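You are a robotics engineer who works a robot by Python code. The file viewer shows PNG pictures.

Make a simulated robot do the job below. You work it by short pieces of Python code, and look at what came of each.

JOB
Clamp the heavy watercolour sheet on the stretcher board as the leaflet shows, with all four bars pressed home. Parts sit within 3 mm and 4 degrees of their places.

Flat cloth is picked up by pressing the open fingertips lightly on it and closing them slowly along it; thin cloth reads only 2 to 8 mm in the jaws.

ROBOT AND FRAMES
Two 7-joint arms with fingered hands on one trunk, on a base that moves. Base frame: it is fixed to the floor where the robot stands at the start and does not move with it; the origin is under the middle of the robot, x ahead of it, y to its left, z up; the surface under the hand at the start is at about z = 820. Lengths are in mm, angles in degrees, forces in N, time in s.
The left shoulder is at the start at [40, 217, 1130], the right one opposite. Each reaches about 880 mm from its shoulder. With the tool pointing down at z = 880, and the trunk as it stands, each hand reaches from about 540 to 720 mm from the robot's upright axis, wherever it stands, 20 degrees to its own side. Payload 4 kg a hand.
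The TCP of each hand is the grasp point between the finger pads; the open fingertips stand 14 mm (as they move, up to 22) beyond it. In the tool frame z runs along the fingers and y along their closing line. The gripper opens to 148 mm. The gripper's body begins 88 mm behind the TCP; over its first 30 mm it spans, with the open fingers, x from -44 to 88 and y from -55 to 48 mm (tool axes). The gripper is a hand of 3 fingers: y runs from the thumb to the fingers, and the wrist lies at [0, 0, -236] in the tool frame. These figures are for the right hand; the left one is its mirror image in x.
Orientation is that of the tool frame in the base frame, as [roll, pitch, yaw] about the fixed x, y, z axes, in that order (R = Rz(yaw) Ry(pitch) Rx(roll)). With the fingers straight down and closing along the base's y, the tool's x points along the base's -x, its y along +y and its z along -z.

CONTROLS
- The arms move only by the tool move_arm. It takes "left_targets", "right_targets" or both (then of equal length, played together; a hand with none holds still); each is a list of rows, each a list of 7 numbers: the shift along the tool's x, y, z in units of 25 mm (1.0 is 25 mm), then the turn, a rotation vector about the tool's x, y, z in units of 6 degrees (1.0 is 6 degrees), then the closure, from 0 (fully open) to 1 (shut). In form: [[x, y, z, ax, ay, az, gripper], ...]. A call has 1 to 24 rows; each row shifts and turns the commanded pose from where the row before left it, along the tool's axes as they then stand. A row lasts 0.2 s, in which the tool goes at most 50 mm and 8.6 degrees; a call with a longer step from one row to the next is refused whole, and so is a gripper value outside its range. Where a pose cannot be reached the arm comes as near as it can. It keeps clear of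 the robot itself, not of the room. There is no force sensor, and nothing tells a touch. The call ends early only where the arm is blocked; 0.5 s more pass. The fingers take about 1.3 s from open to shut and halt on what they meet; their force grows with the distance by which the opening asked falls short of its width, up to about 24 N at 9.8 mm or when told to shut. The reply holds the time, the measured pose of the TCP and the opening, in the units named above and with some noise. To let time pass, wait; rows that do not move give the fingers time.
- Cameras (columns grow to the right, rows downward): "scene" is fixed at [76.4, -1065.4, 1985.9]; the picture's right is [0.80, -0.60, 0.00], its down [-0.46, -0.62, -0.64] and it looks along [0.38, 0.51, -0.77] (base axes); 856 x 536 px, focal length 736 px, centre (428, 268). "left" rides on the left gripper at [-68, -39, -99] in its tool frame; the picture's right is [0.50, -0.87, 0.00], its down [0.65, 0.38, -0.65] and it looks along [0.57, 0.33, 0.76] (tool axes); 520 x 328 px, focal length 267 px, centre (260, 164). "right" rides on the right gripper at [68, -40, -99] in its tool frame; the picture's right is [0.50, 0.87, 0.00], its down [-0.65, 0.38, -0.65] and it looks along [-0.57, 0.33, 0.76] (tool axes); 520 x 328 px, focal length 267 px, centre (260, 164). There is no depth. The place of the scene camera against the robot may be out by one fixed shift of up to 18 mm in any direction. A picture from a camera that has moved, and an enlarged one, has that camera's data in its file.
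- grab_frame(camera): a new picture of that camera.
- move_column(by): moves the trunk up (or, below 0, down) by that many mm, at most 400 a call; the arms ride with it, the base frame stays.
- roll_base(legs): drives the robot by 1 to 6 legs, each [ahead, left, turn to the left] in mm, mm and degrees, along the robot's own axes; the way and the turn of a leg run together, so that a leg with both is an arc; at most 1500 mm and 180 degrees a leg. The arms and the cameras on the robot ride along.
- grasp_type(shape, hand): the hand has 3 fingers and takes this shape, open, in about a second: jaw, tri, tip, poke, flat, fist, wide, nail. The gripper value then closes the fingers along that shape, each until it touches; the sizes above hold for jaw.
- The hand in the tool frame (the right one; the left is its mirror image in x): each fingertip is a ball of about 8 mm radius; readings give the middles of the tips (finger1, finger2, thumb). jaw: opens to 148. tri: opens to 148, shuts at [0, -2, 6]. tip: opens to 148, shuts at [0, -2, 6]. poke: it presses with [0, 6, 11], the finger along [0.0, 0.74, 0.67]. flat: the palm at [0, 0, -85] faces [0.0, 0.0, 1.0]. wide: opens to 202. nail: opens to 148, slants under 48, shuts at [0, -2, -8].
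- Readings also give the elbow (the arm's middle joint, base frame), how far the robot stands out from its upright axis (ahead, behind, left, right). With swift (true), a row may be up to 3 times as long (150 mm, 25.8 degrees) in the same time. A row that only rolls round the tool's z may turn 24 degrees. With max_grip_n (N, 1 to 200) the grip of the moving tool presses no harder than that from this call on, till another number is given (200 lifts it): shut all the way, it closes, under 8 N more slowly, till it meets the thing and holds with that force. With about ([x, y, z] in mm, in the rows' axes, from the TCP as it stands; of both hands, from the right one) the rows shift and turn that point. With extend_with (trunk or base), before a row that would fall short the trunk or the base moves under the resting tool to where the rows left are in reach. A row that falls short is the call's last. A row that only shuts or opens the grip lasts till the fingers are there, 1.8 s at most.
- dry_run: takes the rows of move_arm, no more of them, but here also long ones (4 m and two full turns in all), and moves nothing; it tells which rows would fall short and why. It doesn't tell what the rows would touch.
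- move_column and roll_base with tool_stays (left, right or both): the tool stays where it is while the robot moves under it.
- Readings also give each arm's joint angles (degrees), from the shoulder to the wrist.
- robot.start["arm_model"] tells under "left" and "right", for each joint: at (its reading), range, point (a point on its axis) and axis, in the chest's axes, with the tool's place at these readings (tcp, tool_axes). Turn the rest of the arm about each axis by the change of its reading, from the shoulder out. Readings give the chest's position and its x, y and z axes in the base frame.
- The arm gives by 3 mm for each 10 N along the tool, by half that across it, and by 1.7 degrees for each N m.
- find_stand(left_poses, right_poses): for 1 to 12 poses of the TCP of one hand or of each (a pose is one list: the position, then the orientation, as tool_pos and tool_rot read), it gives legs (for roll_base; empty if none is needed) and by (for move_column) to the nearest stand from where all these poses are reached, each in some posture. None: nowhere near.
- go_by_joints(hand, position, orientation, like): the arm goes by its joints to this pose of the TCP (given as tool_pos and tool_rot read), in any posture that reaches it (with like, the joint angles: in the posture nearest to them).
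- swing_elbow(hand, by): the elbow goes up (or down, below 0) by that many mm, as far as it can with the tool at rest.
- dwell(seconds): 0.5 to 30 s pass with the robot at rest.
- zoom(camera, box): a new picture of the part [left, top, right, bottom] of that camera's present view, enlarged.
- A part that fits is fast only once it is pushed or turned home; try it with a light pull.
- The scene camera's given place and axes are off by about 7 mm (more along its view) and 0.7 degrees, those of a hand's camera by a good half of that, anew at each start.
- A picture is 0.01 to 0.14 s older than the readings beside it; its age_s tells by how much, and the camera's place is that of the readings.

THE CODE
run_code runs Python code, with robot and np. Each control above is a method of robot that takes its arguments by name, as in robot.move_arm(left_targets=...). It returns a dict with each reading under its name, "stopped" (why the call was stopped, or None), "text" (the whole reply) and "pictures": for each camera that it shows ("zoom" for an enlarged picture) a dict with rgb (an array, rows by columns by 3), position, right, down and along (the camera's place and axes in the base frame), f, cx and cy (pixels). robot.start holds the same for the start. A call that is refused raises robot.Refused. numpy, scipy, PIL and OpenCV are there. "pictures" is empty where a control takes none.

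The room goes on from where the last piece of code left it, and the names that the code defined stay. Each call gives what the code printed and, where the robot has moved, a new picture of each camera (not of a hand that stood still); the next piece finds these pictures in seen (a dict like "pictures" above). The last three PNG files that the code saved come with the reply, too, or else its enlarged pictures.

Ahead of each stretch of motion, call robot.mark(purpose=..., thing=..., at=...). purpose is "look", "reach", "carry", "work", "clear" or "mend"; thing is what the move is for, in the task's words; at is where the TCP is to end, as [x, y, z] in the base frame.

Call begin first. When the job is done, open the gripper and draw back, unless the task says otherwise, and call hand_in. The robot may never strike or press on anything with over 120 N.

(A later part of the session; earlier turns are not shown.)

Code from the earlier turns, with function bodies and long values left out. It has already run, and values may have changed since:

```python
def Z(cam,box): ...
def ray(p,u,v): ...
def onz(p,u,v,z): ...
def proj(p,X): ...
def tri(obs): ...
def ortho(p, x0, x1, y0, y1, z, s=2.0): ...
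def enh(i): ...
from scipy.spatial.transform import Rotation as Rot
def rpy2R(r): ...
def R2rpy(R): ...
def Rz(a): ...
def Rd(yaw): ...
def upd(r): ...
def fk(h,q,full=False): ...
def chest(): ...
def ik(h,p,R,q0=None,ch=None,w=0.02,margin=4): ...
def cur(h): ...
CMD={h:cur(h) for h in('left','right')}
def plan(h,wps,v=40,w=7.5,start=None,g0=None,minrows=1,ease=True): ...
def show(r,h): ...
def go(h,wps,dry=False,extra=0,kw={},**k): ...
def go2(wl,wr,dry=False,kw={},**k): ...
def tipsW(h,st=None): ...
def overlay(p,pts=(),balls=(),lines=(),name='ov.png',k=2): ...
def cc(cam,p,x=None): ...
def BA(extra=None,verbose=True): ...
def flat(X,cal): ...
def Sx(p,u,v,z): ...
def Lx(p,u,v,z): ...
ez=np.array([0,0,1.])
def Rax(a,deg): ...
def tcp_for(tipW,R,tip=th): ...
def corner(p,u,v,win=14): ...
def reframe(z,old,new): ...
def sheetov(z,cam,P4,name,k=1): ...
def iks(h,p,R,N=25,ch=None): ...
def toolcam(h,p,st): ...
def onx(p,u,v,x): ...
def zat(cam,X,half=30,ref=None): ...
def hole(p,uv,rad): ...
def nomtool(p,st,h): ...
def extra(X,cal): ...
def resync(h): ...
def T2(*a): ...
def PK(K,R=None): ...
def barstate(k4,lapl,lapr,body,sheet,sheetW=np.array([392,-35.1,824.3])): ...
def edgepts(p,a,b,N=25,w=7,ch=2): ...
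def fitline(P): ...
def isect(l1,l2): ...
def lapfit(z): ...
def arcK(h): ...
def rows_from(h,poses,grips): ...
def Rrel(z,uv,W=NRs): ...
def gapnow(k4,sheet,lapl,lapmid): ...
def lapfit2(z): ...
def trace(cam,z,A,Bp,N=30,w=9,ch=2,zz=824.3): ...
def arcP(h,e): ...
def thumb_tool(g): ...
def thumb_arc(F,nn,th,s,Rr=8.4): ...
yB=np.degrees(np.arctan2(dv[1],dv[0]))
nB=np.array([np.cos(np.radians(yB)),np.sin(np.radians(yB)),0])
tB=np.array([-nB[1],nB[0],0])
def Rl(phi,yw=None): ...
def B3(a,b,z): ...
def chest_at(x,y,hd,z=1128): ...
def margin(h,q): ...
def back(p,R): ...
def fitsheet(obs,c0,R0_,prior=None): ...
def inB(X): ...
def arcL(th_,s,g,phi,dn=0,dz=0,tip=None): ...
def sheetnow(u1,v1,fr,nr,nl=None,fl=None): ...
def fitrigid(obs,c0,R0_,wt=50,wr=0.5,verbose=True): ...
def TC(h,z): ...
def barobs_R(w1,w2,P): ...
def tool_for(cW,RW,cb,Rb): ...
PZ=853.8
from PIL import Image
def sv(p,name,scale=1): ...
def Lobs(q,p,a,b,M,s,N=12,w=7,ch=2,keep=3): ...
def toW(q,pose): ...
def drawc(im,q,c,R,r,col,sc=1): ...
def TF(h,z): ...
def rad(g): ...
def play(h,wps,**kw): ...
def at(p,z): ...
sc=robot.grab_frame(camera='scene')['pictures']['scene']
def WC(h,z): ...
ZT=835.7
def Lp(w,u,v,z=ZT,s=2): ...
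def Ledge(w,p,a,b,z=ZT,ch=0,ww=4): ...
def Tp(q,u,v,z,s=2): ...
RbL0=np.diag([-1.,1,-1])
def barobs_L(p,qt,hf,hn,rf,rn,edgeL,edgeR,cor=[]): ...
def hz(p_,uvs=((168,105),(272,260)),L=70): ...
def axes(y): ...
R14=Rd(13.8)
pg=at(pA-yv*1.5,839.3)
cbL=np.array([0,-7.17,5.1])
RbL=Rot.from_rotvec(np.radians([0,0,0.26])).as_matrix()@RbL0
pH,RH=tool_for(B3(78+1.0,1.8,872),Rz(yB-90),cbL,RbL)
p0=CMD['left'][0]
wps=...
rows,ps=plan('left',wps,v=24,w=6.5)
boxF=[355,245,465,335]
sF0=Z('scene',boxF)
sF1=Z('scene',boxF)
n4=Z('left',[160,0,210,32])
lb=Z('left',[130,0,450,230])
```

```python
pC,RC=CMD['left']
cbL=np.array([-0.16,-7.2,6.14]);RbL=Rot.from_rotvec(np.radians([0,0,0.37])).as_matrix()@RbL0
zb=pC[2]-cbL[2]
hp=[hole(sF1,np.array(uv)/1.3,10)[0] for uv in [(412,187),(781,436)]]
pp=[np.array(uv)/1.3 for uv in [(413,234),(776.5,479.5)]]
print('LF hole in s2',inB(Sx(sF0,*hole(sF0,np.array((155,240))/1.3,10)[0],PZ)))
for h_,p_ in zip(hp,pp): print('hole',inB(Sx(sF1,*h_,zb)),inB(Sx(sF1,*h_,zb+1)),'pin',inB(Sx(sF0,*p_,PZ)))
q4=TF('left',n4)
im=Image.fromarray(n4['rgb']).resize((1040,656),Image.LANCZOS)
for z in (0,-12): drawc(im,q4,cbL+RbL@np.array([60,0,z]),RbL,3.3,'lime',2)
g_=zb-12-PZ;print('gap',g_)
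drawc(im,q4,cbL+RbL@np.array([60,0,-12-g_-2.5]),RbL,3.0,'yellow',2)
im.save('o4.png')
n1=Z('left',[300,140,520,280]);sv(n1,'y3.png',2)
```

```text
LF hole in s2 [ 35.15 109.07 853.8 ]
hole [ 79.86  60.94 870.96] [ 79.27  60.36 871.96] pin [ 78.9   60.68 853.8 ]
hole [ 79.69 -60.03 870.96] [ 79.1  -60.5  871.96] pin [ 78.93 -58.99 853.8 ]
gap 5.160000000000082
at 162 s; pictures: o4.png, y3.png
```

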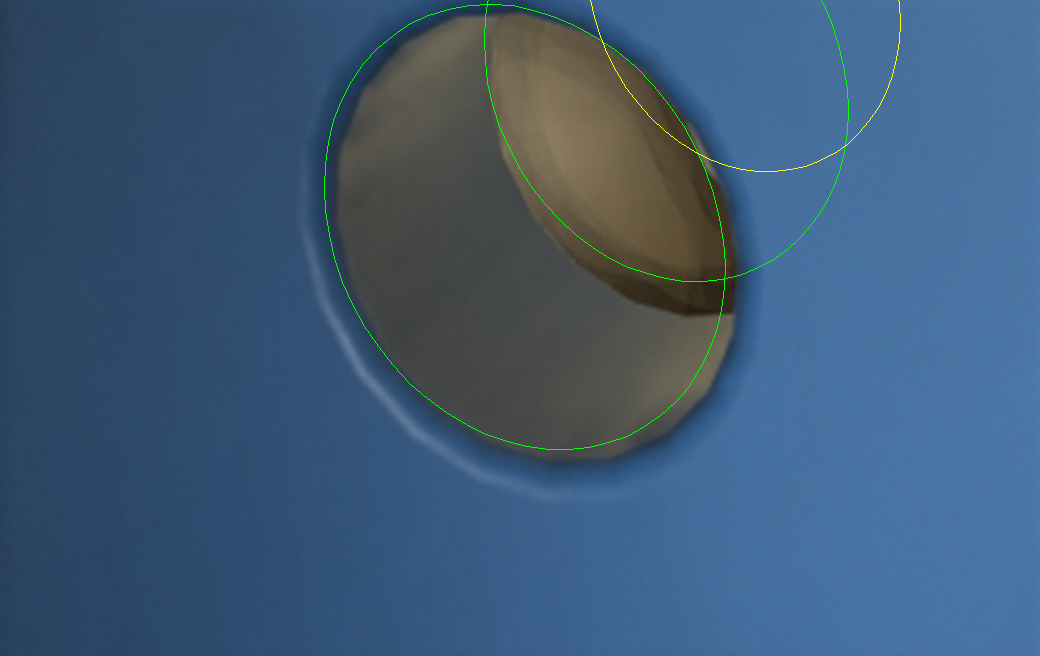

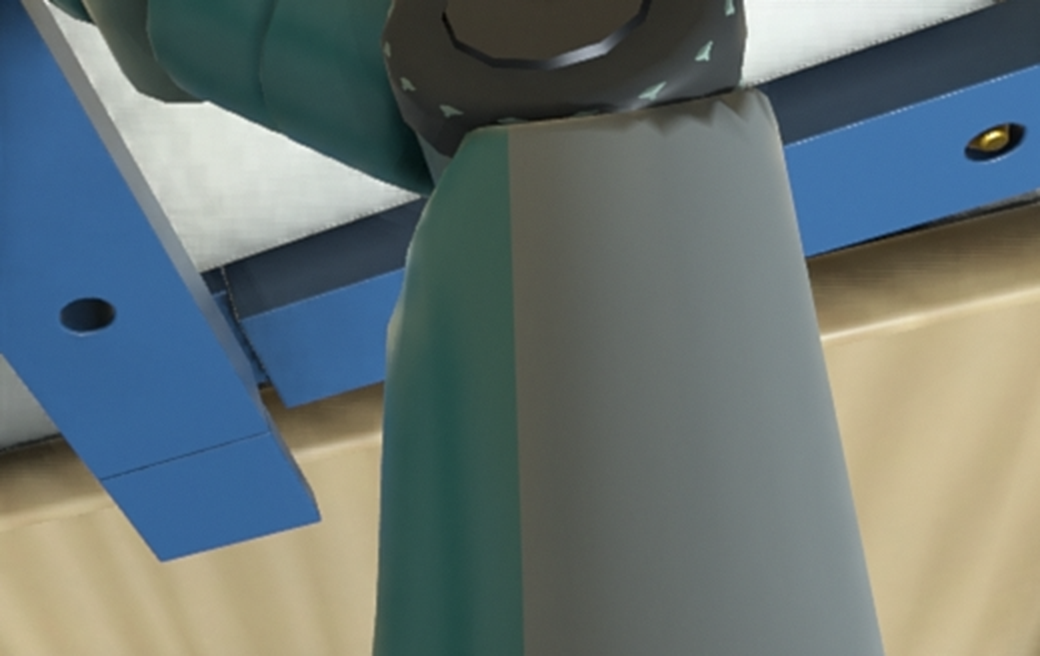

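```python
pN,RN=CMD['left']
pa=pN-1.0*nB+0.4*tB-ez*2.5;pb=pa-ez*6
robot.mark(purpose='carry',thing='first long bar onto the far pins',at=[float(x) for x in pb])
r=go('left',[(pa,RN,None),(pb,RN,None)],v=2.5,ease=False)
n4=Z('left',[160,0,210,32]);n5=Z('left',[296,194,340,222]);sv(np.hstack([n4['rgb'],n5['rgb']]),'y2.png');sF1=Z('scene',boxF);sv(sF1,'y4.png',1.3)
lb=Z('left',[130,0,450,230]);hz(lb,((108,18),(298.5,298.5)),120)
```

```text
left t 163.3 stop None pos [ 584.1 -353.4  870.1] err [ 0.49 -1.4   1.5 ] roterr [-0.05 -0.22  0.09] w 35.4 tips [[-23.1, 13.5, 6.3], [22.0, 13.8, 6.1], [-0.4, -27.1, 5.6]] q [96.8, 20.0, -105.6, 82.2, -109.8, 92.5, -115.4]
holes px [109.92  18.22 298.19 294.76] z 6.79 [array([-59.87,  -6.94,   6.79]), array([60.13, -6.75,  6.79])]
at 163 s; pictures: scene, left, y2.png, y4.png
```

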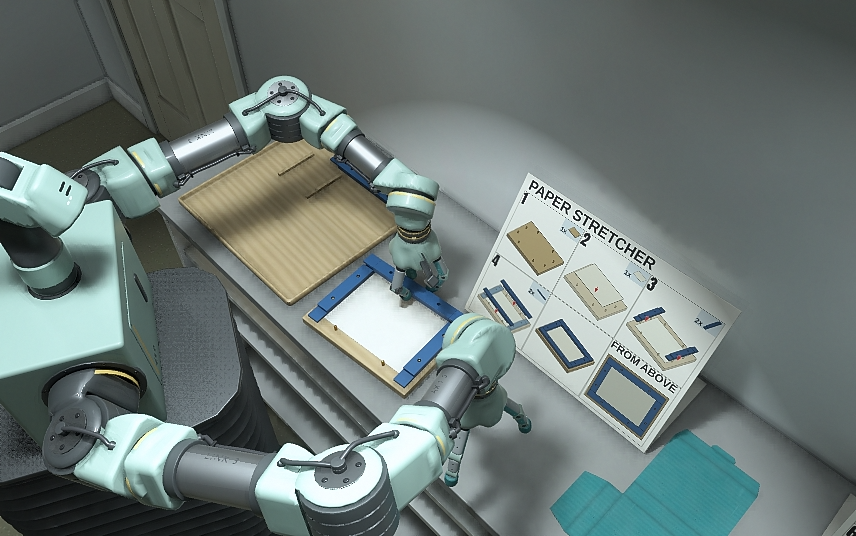

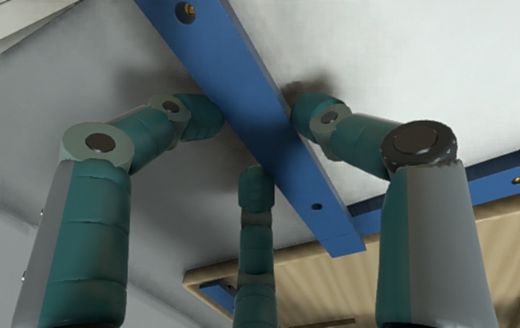

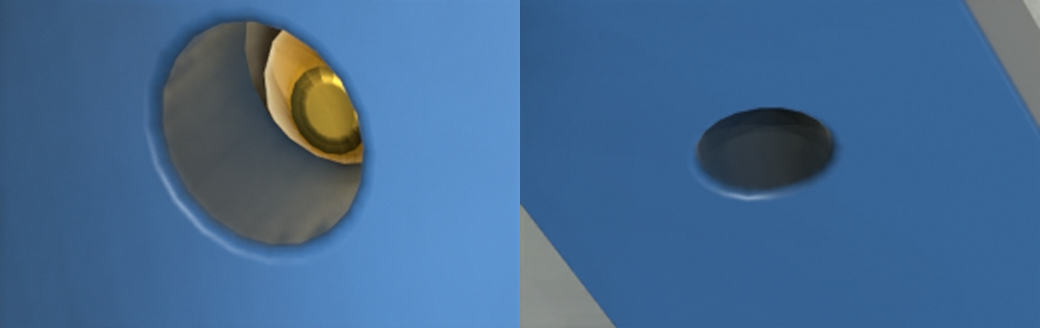

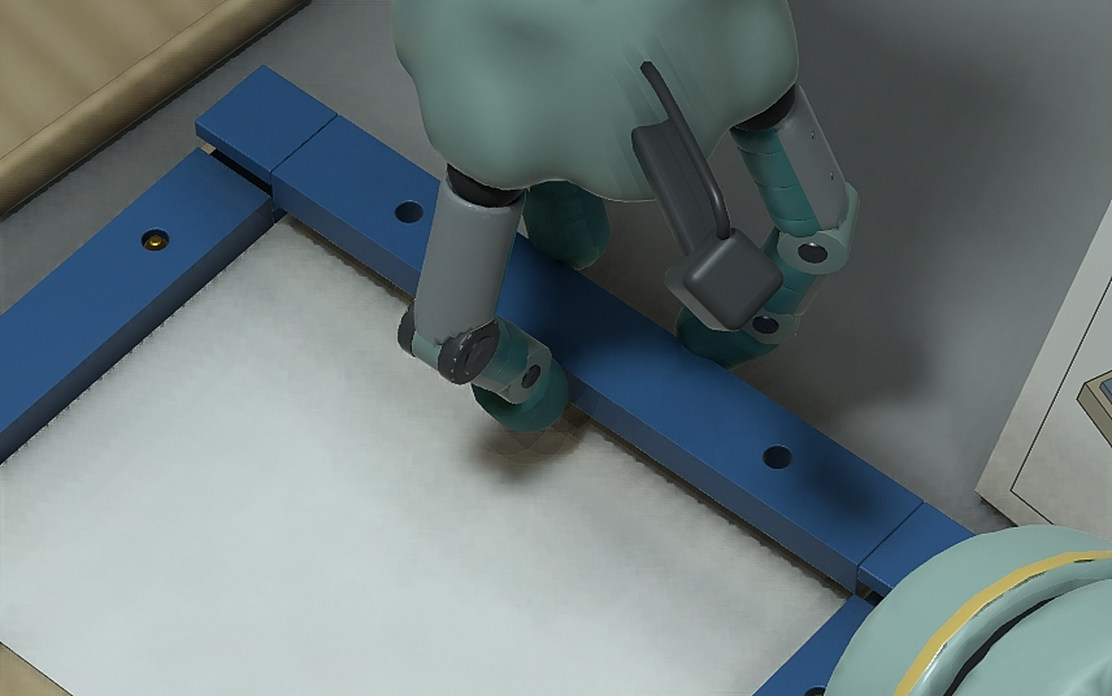

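```python
hp2=[hole(sF1,np.array(uv)/1.3,10)[0] for uv in [(408,212),(777,457)]]
for h_,p_,zz in zip(hp2,pp,(862.3,863.0)): print('hole',h_*1.3,inB(Sx(sF1,*h_,zz)),'pin',inB(Sx(sF0,*p_,PZ)))
z0=Z('scene',[385,265,405,285]);sv(z0,'y1.png')
im=Image.fromarray(sF0['rgb']).crop((290,160,350,220)).resize((480,480),Image.LANCZOS);im2=Image.fromarray(sF0['rgb']).crop((567,350,627,410)).resize((480,480),Image.LANCZOS)
sv(np.hstack([np.array(im),np.array(im2)]),'y1.png')
```

```text
hole [409.28 213.04] [ 78.46  61.12 862.3 ] pin [ 78.9   60.68 853.8 ]
hole [778.87 458.21] [ 78.97 -59.57 863.  ] pin [ 78.93 -58.99 853.8 ]
at 163 s; pictures: y1.png
```

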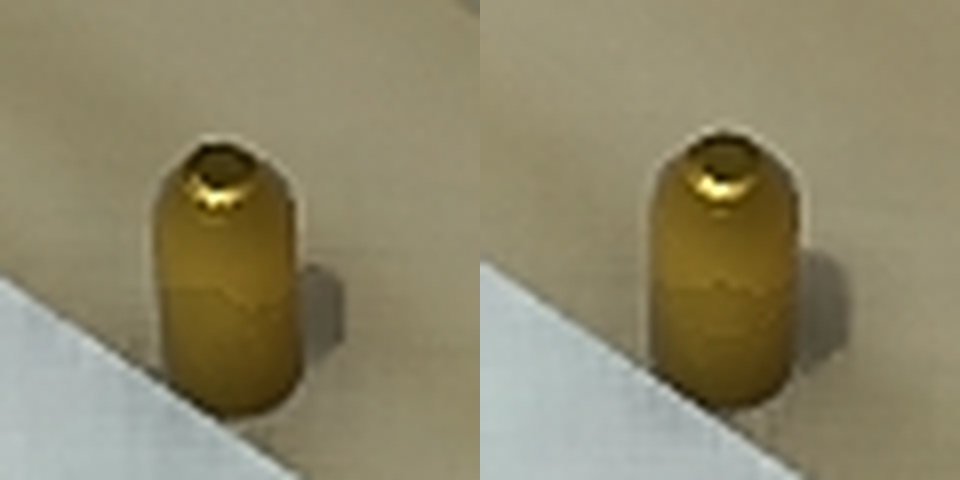

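```python
pN,RN=CMD['left'];pb=pN+0.2*nB+0.2*tB-ez*5.0
robot.mark(purpose='work',thing='push first long bar down its pins',at=[float(x) for x in pb])
r=go('left',[(pb,RN,None)],v=1.7,ease=False)
n4=Z('left',[160,0,210,32]);n5=Z('left',[296,194,340,222]);sv(np.hstack([n4['rgb'],n5['rgb']]),'y2.png');sF1=Z('scene',boxF);sv(sF1,'y4.png',1.3)
lb=Z('left',[130,0,450,230]);hz(lb,((108,18),(298.5,298.5)),120)
```

```text
left t 164.3 stop None pos [ 583.2 -353.3  864.6] err [-0.55 -1.54  1.  ] roterr [-0.05 -0.22 -0.01] w 35.9 tips [[-21.8, 13.6, 6.6], [22.0, 13.8, 6.1], [-0.4, -27.1, 5.6]] q [96.3, 20.0, -105.7, 82.1, -110.0, 92.0, -115.2]
holes px [103.63  23.52 299.04 304.74] z 1.57 [array([-60.04,  -6.66,   1.57]), array([59.96, -6.35,  1.57])]
at 164 s; pictures: scene, left, y2.png, y4.png
```

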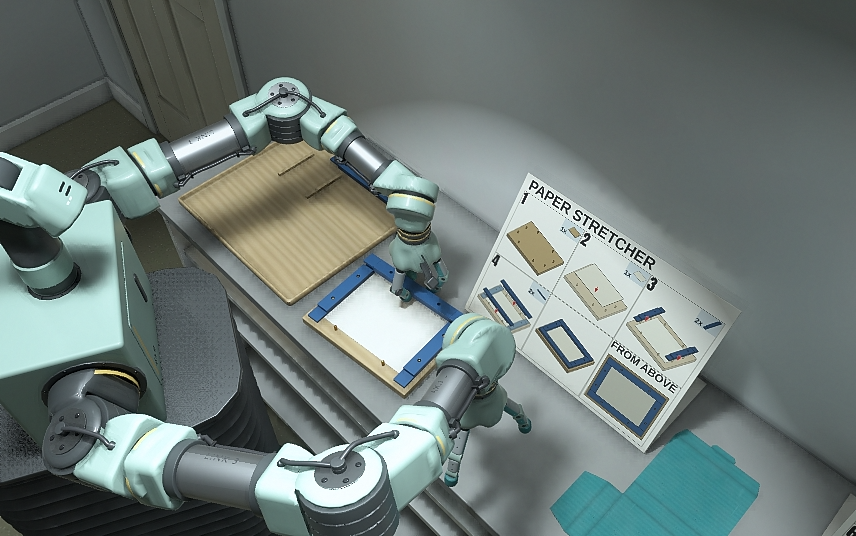

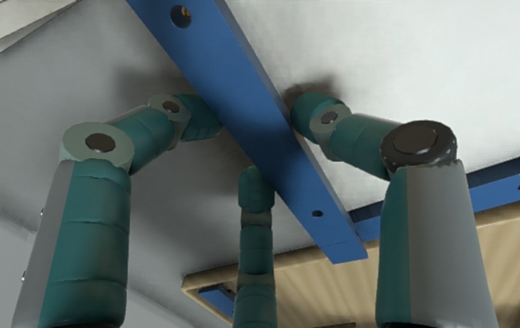

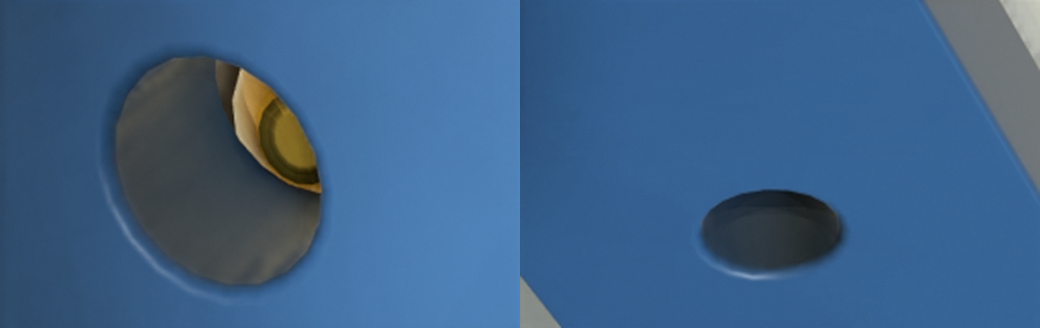

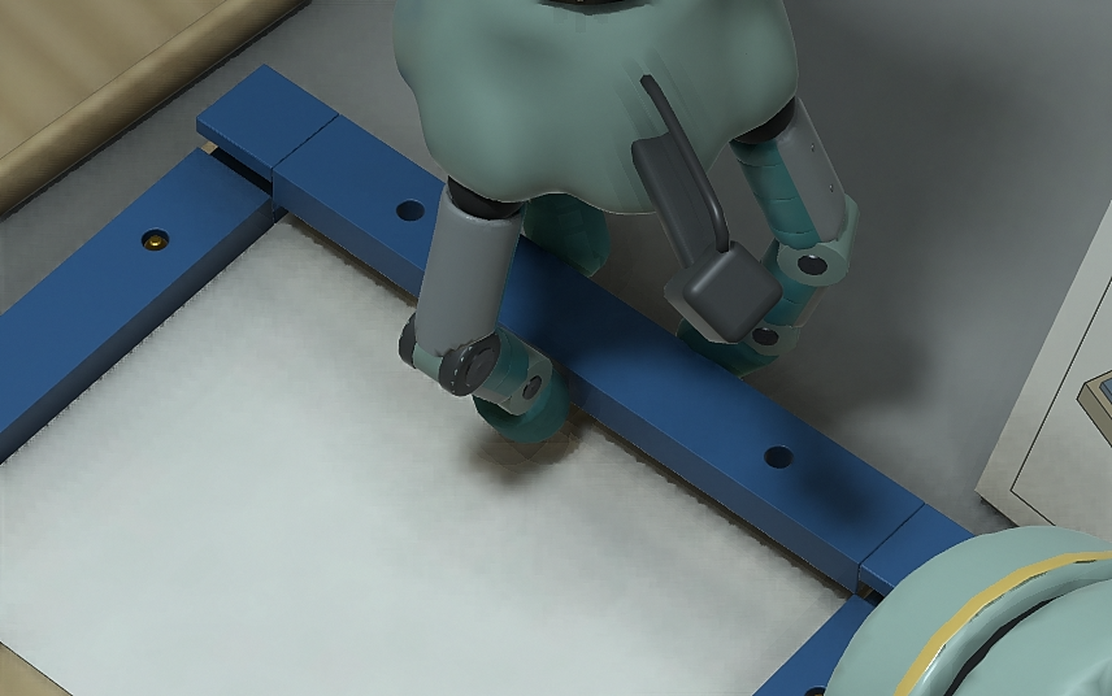

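```python
zL=Z('scene',[356,250,400,285]);zR=Z('scene',[425,300,469,335]);sv(zL,'y1.png',1.2);sv(zR,'y2.png',1.2)
n1=Z('left',[320,200,390,270]);sv(n1,'y3.png',2)
```

```text
at 164 s; pictures: y1.png, y2.png, y3.png
```

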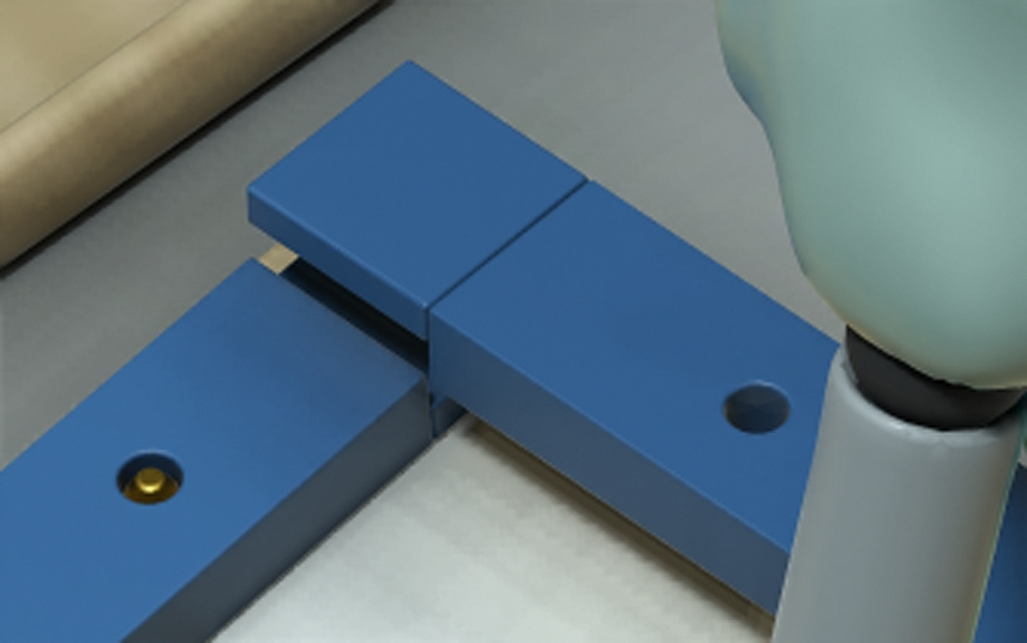

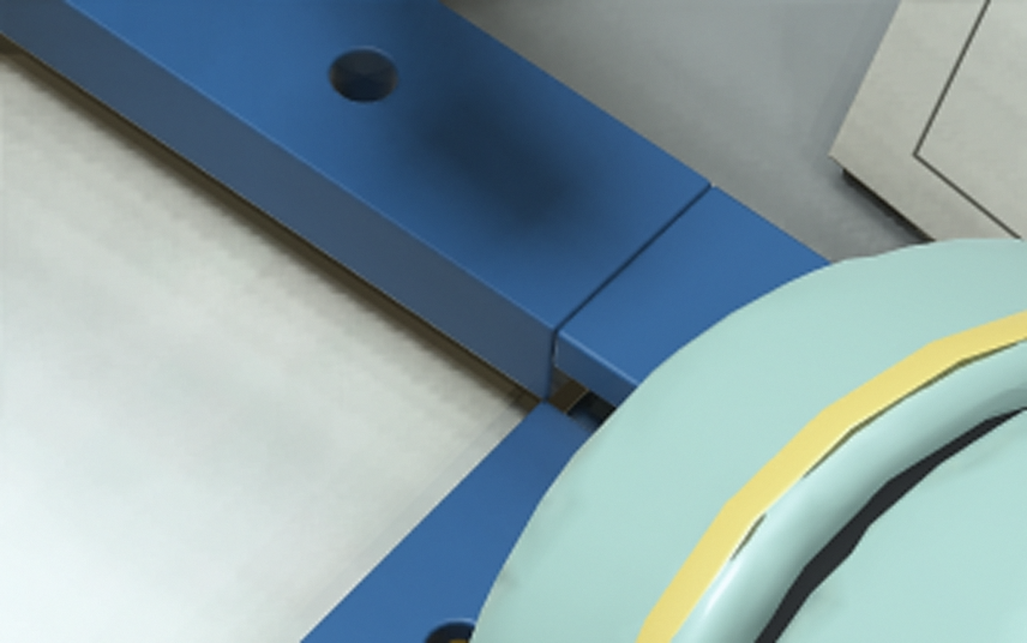

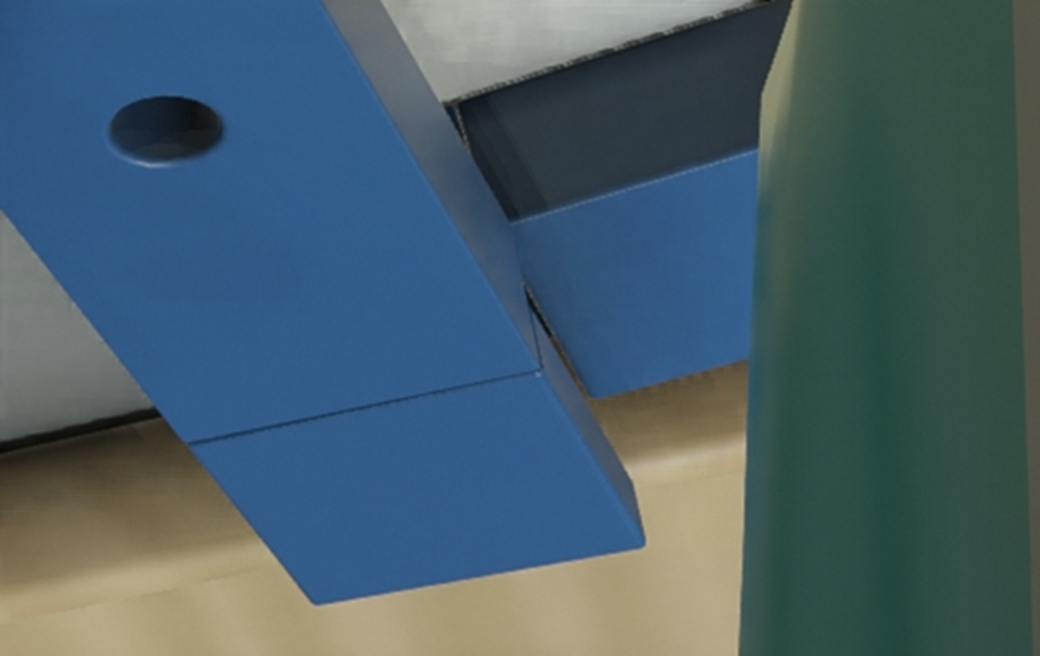

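```python
qL,qR=cc('scene',zL),cc('scene',zR)
def bb(q,u,v,z,s=1.2): return inB(onz(q,u/s,v/s,z))
print('s2 hole',bb(qL,150,478,PZ),'corners',bb(qL,424,375,PZ),bb(qL,252,258,PZ),'bottom',bb(qL,430,440,PZ-12))
print('s1 corner',bb(qR,543,402,PZ))
for z in (863,865):
    print(z,'hole',bb(qL,757,408,z),bb(qR,363,75,z),'\n  L corners',bb(qL,431,308,z),bb(qL,591,180,z),bb(qL,248,189,z),bb(qL,408,60,z),'\n  R corners',bb(qR,556,330,z),bb(qR,710,183,z))
wn=WC('left',n1)
print('s2 shoulder',bb(wn,513,222,PZ,2),bb(wn,592,399,PZ,2),bb(wn,456,102,PZ-12,2))
for z in (862,865): print(z,'hole',bb(wn,166,130,z,2),'corners',bb(wn,540,372,z,2),bb(wn,190,443,z,2),bb(wn,645,545,z,2),bb(wn,315,604,z,2))
print(inB(wn['position']))
```

```text
s2 hole [ 35.32 109.19 853.8 ] corners [ 64.6   96.51 853.8 ] [ 64.58 121.85 853.8 ] bottom [ 65.11  97.03 841.8 ]
s1 corner [ 64.54 -95.58 853.8 ]
863 hole [ 78.95  60.88 863.  ] [ 79.23 -59.53 863.  ] 
  L corners [ 66.7   96.73 863.  ] [ 90.95  95.73 863.  ] [ 66.17 123.1  863.  ] [ 90.7  122.39 863.  ] 
  R corners [ 67.11 -94.92 863.  ] [ 91.52 -95.32 863.  ]
865 hole [ 77.79  59.73 865.  ] [ 78.07 -60.46 865.  ] 
  L corners [ 65.56  95.52 865.  ] [ 89.77  94.52 865.  ] [ 65.03 121.84 865.  ] [ 89.52 121.14 865.  ] 
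  R corners [ 65.98 -95.78 865.  ] [ 90.34 -96.19 865.  ]
s2 shoulder [ 64.38  94.75 853.8 ] [ 65.82 119.8  853.8 ] [ 65.88  95.79 841.8 ]
862 hole [ 78.92  62.53 862.  ] corners [ 66.4  100.62 862.  ] [ 91.02  97.23 862.  ] [ 66.27 127.51 862.  ] [ 91.11 123.85 862.  ]
865 hole [ 77.88  58.71 865.  ] corners [ 65.73  95.63 865.  ] [ 89.61  92.35 865.  ] [ 65.61 121.71 865.  ] [ 89.7  118.16 865.  ]
[ 44.62 -63.13 960.58]
at 164 s; pictures: none, as the robot has not moved
```

```python
pN,RN=CMD['left']
cW=pN+RN@np.array([0,-6.5,1.6]);Rn=Rz(-0.4)@RN
pa=cW+1.6*nB+1.0*tB-Rn@np.array([0,-6.5,1.6])
robot.mark(purpose='mend',thing='seat first long bar on the far pins',at=[float(x) for x in pa-ez*4])
r=play('left',[(pN*.7+pa*.3+ez*0.8,RN,None),(pa+ez*0.6,Rn,None),(pa-ez*0.8,Rn,None),(pa-ez*2.4,Rn,None),(pa-ez*4,Rn,None)])
n4=Z('left',[160,0,210,32]);n5=Z('left',[296,198,340,226]);sv(np.hstack([n4['rgb'],n5['rgb']]),'y3.png')
zL=Z('scene',[356,250,400,285]);zR=Z('scene',[425,300,469,335]);sv(zL,'y1.png',1.2);sv(zR,'y2.png',1.2)
lb=Z('left',[130,0,450,230]);hz(lb,((104,23),(299,304)),120)
```

```text
left t 165.6 stop None pos [ 585.5 -352.4  859.2] err [ 0.41 -1.94 -0.4 ] roterr [-0.03 -0.31 -0.01] w 35.4 tips [[-21.7, 13.1, 5.7], [22.0, 13.8, 6.1], [-0.2, -27.3, 6.9]] q [95.9, 20.0, -106.0, 81.9, -110.1, 91.6, -115.8]
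holes px [105.86  21.79 298.91 303.61] z 2.15 [array([-60.02,  -7.15,   2.15]), array([59.98, -6.38,  2.15])]
at 166 s; pictures: scene, left, y3.png, y1.png, y2.png
```

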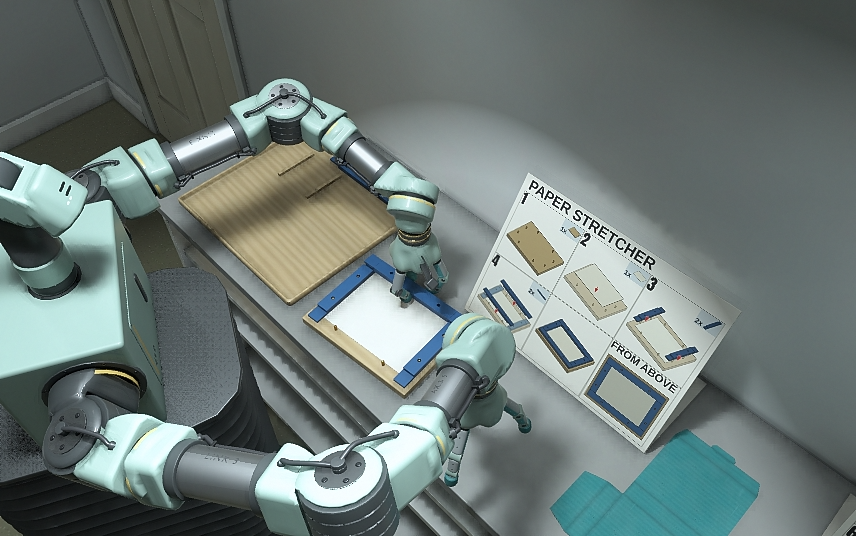

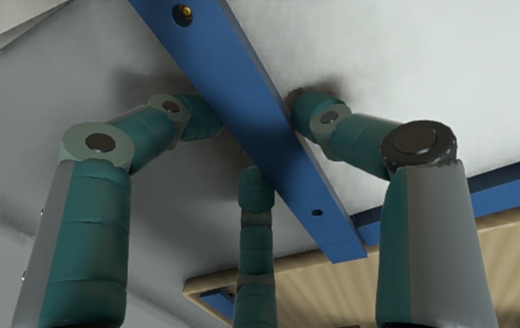

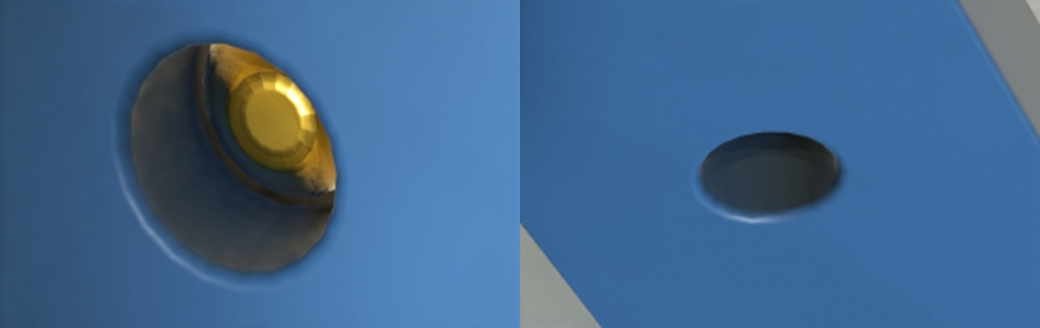

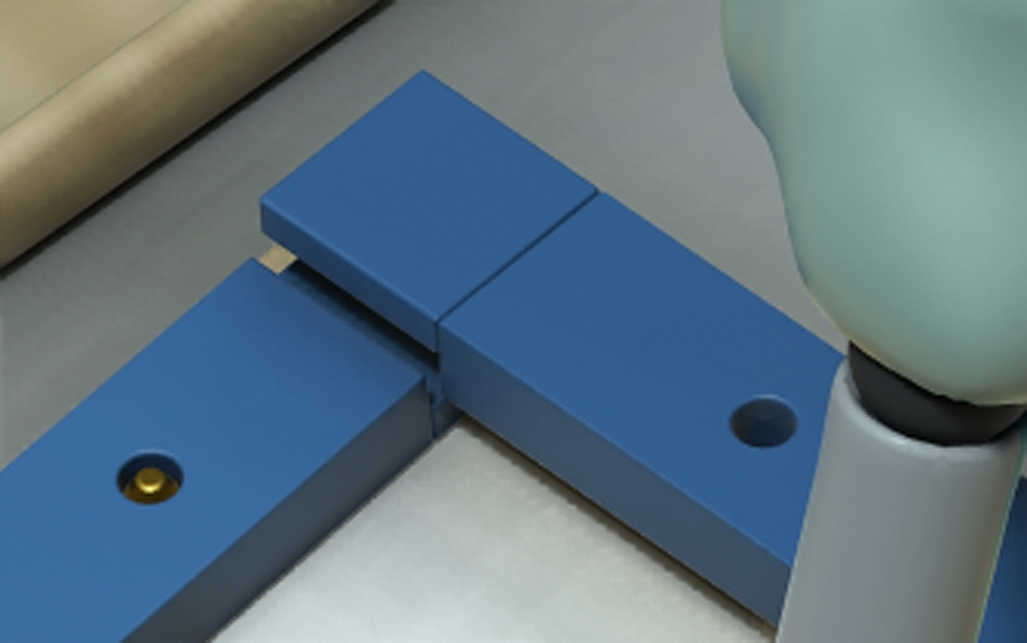

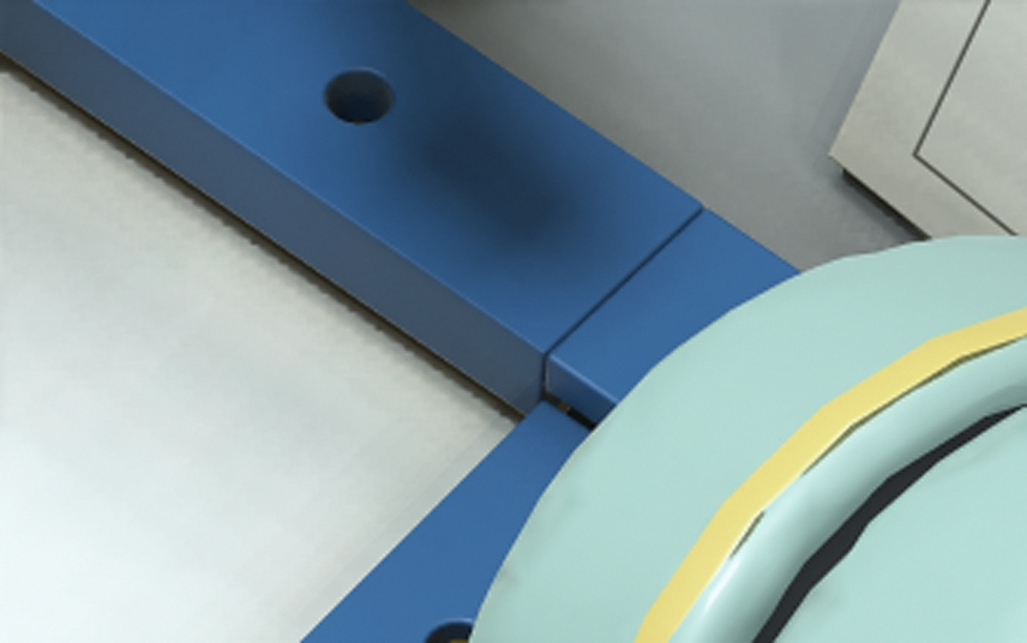

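```python
pN,RN=CMD['left']
cL1=pN+RN@np.array([0,-6.8,2.1]);print('bar centre (cmd frame)',inB(cL1))
RA=Rd(yB-90);gL=0.365
pT=at(cL1-nB*rad(gL)*0.5,879.0)
robot.mark(purpose='work',thing='press first long bar home',at=[float(pT[0]),float(pT[1]),867.0])
r=play('left',[(pN-ez*0.5,RN,0.72),(pN+ez*1,RN,0.68),(pN+ez*9,RN,0.66),(pN+ez*20-nB*3,RA,0.61),(pN+ez*25-nB*12,RA,0.51),(pT+ez*4+nB*2,RA,0.40),(pT,RA,gL)])
zL=Z('scene',[356,250,400,285]);zR=Z('scene',[425,300,469,335]);sv(np.hstack([zL['rgb'],zR['rgb']]),'y1.png',0.7)
n4=Z('left',[90,0,350,260]);sv(n4,'y2.png',2)
```

```text
bar centre (cmd frame) [ 80.17   3.4  857.5 ]
left t 168.0 stop None pos [ 551.9 -359.1  879.2] err [ 0.19 -0.8   0.2 ] roterr [-0.03 -0.31 -0.25] w 93.2 tips [[-47.1, 26.8, 6.5], [48.4, 27.3, 5.4], [0.7, -54.1, 6.1]] q [98.1, 20.2, -105.0, 89.3, -110.3, 93.0, -109.3]
at 168 s; pictures: scene, left, y1.png, y2.png
```

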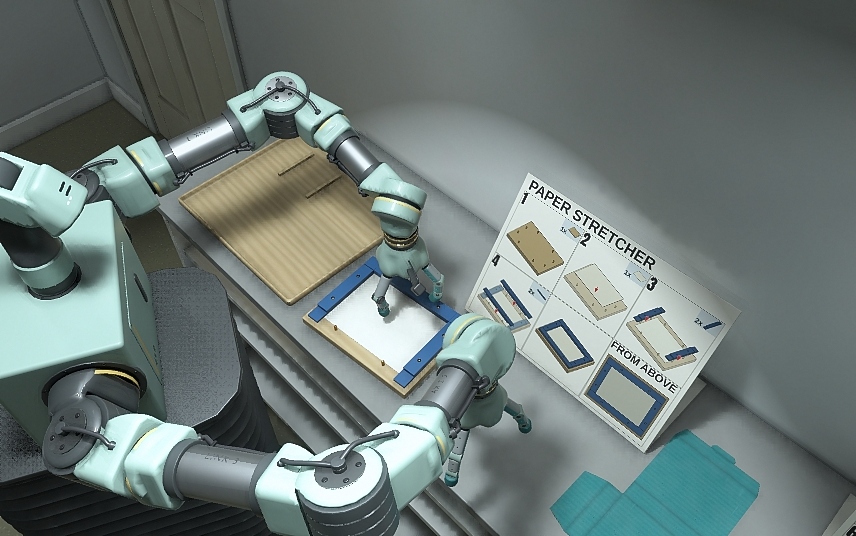

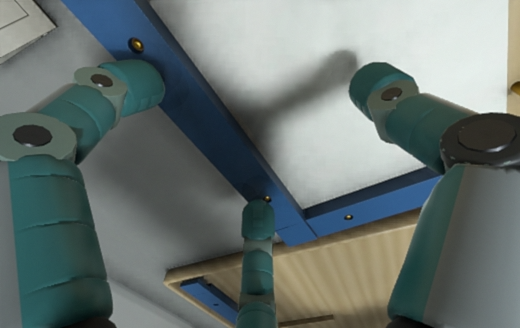

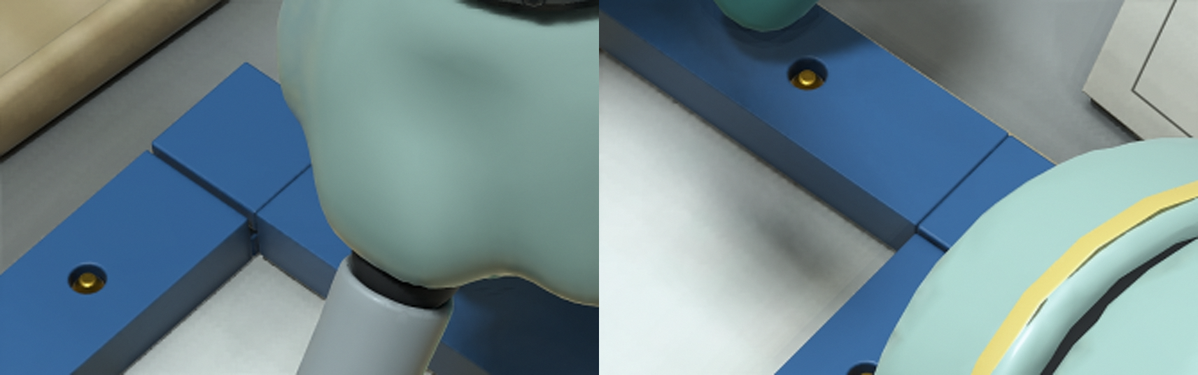

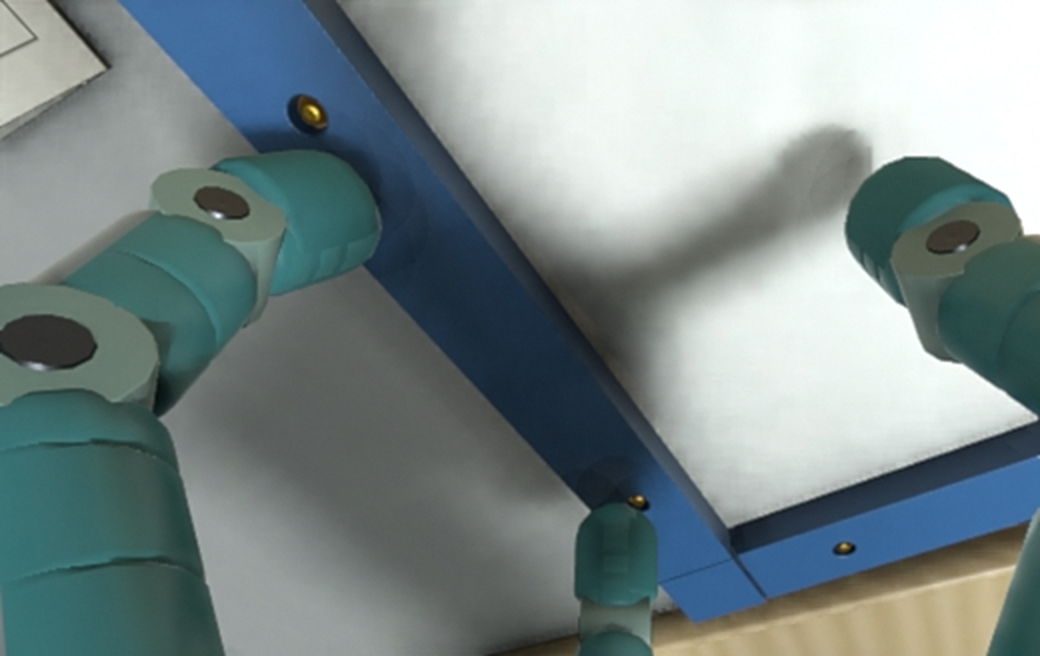

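```python
qt=TF('left',n4);print([Tp(qt,308,113,26.5),Tp(qt,638,502,26.5)])
k0=Z('left',[115,30,159,58]);k1=Z('left',[265,205,335,255])
r=play('left',[(at(pT,z),RA,None) for z in (874,869.5,866,862.5,859,855.5,852)])
k2=Z('left',[102,40,146,68]);k3=Z('left',[262,218,332,268])
sv(np.vstack([np.hstack([k0['rgb'],k2['rgb']]),np.hstack([k1['rgb'],k3['rgb']])]),'y2.png')
zL2=Z('scene',[356,250,400,285]);zR2=Z('scene',[425,300,469,335]);sv(np.vstack([np.hstack([zL['rgb'],zR['rgb']]),np.hstack([zL2['rgb'],zR2['rgb']])]),'y1.png',0.7)
```

```text
[array([-60.  ,  26.71,  26.5 ]), array([58.87, 26.8 , 26.5 ])]
left t 170.0 stop None pos [ 552.5 -361.7  866.7] err [ 0.79 -3.4  14.7 ] roterr [ 0.17 -1.6  -0.15] w 92.0 tips [[-47.1, 27.2, 5.4], [48.1, 27.0, 5.0], [0.7, -54.1, 6.1]] q [96.9, 19.5, -105.8, 88.9, -112.1, 91.6, -107.9]
at 170 s; pictures: scene, left, y2.png, y1.png
```

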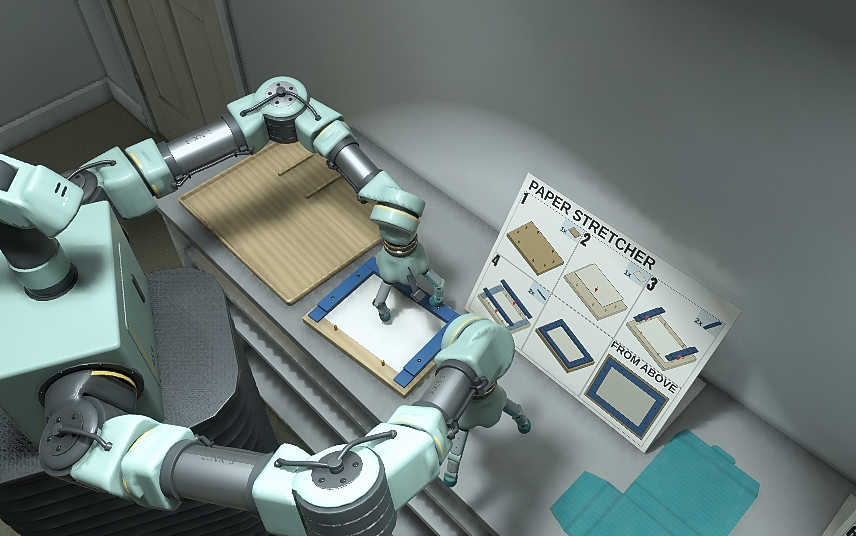

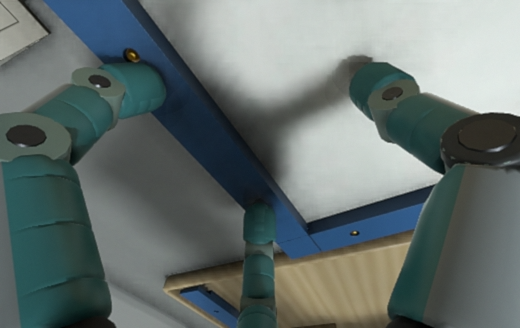

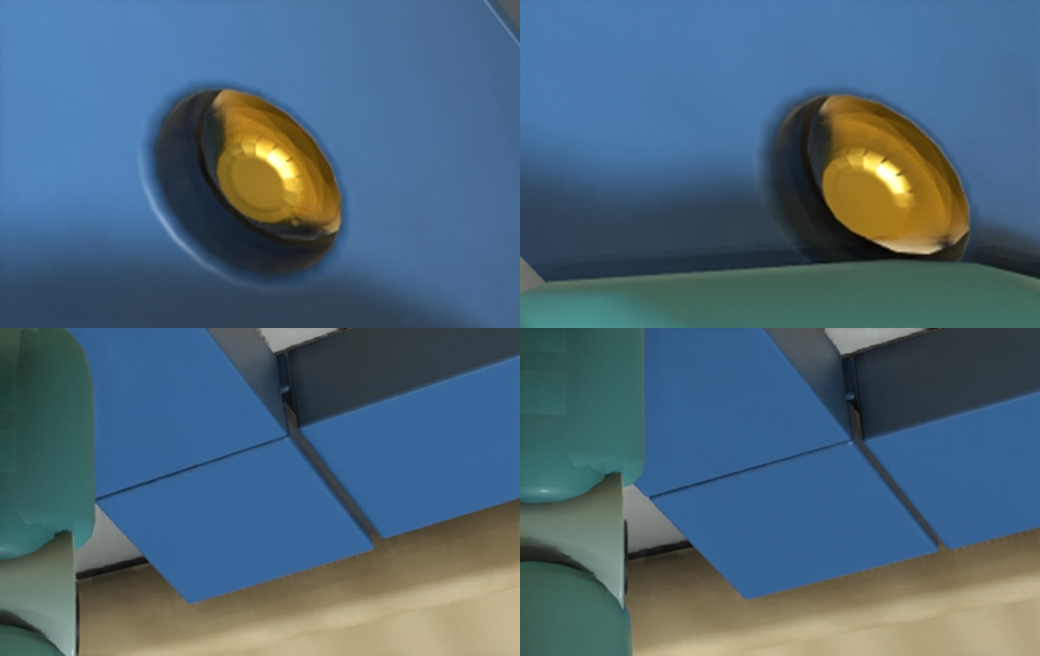

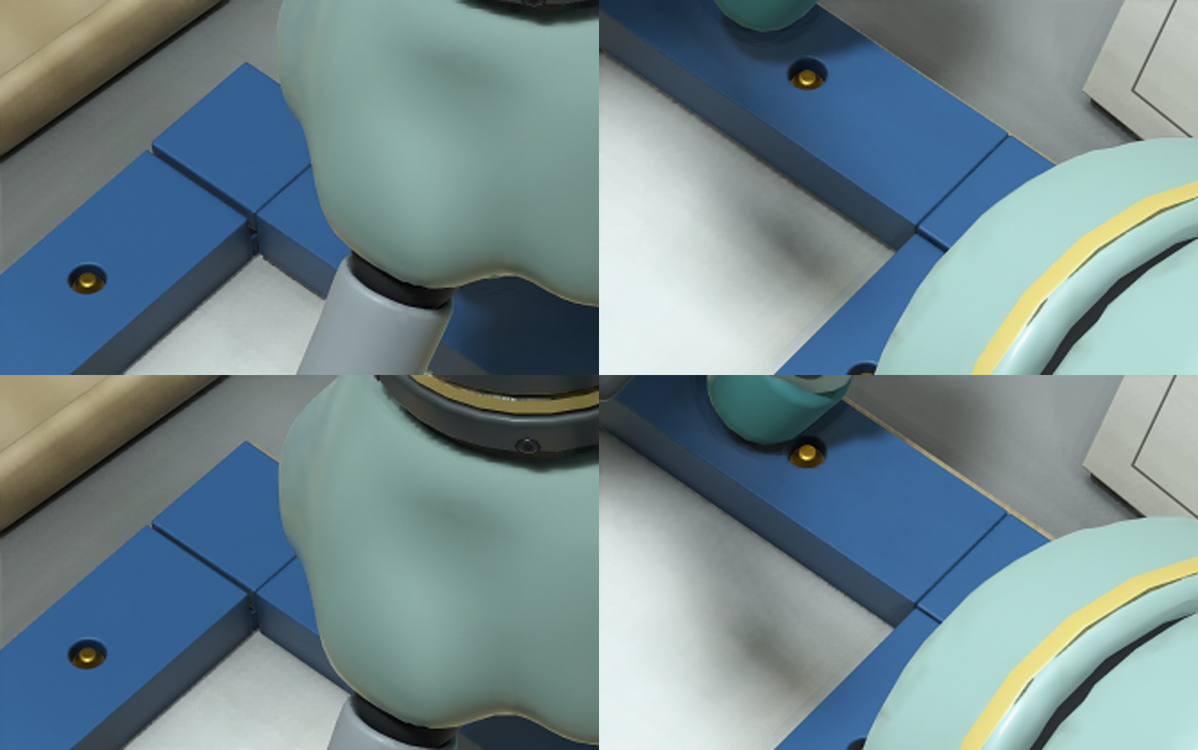

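```python
print('wall foot',Sx(sc,400,160,822),Sx(sc,330,110,822))
xv,yv=axes(-81.9);R2=Rd(-81.9)
cl2=np.array([684.2,-36.7,ZT])+1.0*nB+2.0*tB
pS=at(cl2+yv*1.5,862)
robot.mark(purpose='reach',thing='second long bar',at=[float(x) for x in at(pS,850)])
wps=[(at(pT,872),RA,gL),(at(pT*0.95+pS*0.05,890),RA,0.39),(at(pT*0.5+pS*0.5,900),Rd(-79.5),0.52),(at(pT*0.04+pS*0.96,881),R2,0.61),(pS,R2,0.62)]
r=go('left',wps,v=32,dry=True)
```

```text
wall foot [788.92  -5.36 822.  ] [754.81 246.1  822.  ]
15 every row is in reach
left fingertips at the last pose, as now bent (base frame): [[719.0, -79.0, 857.0], [706.0, 16.0, 857.0], [633.0, -43.0, 856.0]]
at 170 s; pictures: scene
```

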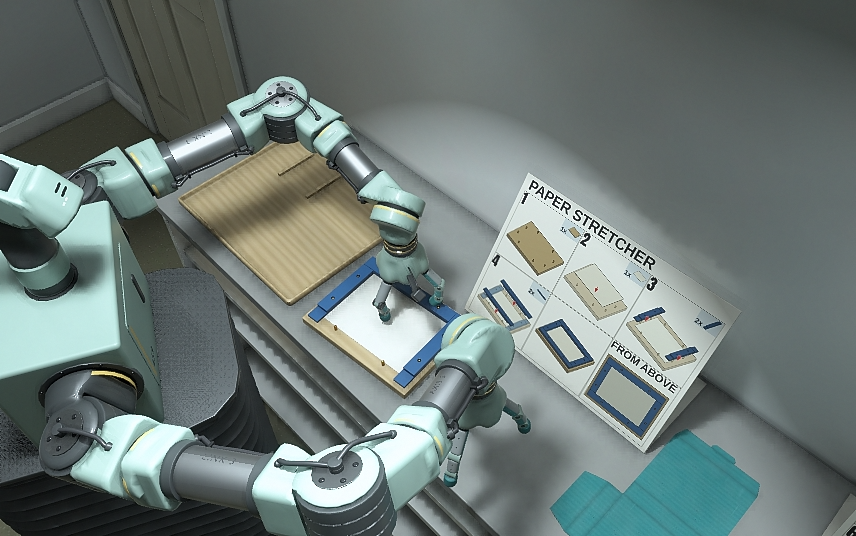

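```python
r=go('left',wps,v=32)
l1_=Z('left',[90,0,450,230]);sv(l1_,'y3.png',2)
tl=Z('scene',[320,135,430,225]);sv(tl,'y4.png',1.3)
sB=Z('scene',[295,245,475,400]);sv(sB,'y2.png',1.4)
```

```text
left t 174.5 stop None pos [687.9 -36.3 862.4] err [ 1.7  -1.99  0.4 ] roterr [-0.06 -0.31  0.1 ] w 56.4 tips [[-30.6, 17.9, 6.0], [31.2, 17.2, 5.7], [-0.1, -36.3, 6.6]] q [100.8, 51.5, -115.1, 73.8, -105.6, 90.2, -160.9]
at 174 s; pictures: scene, left, y3.png, y4.png, y2.png
```

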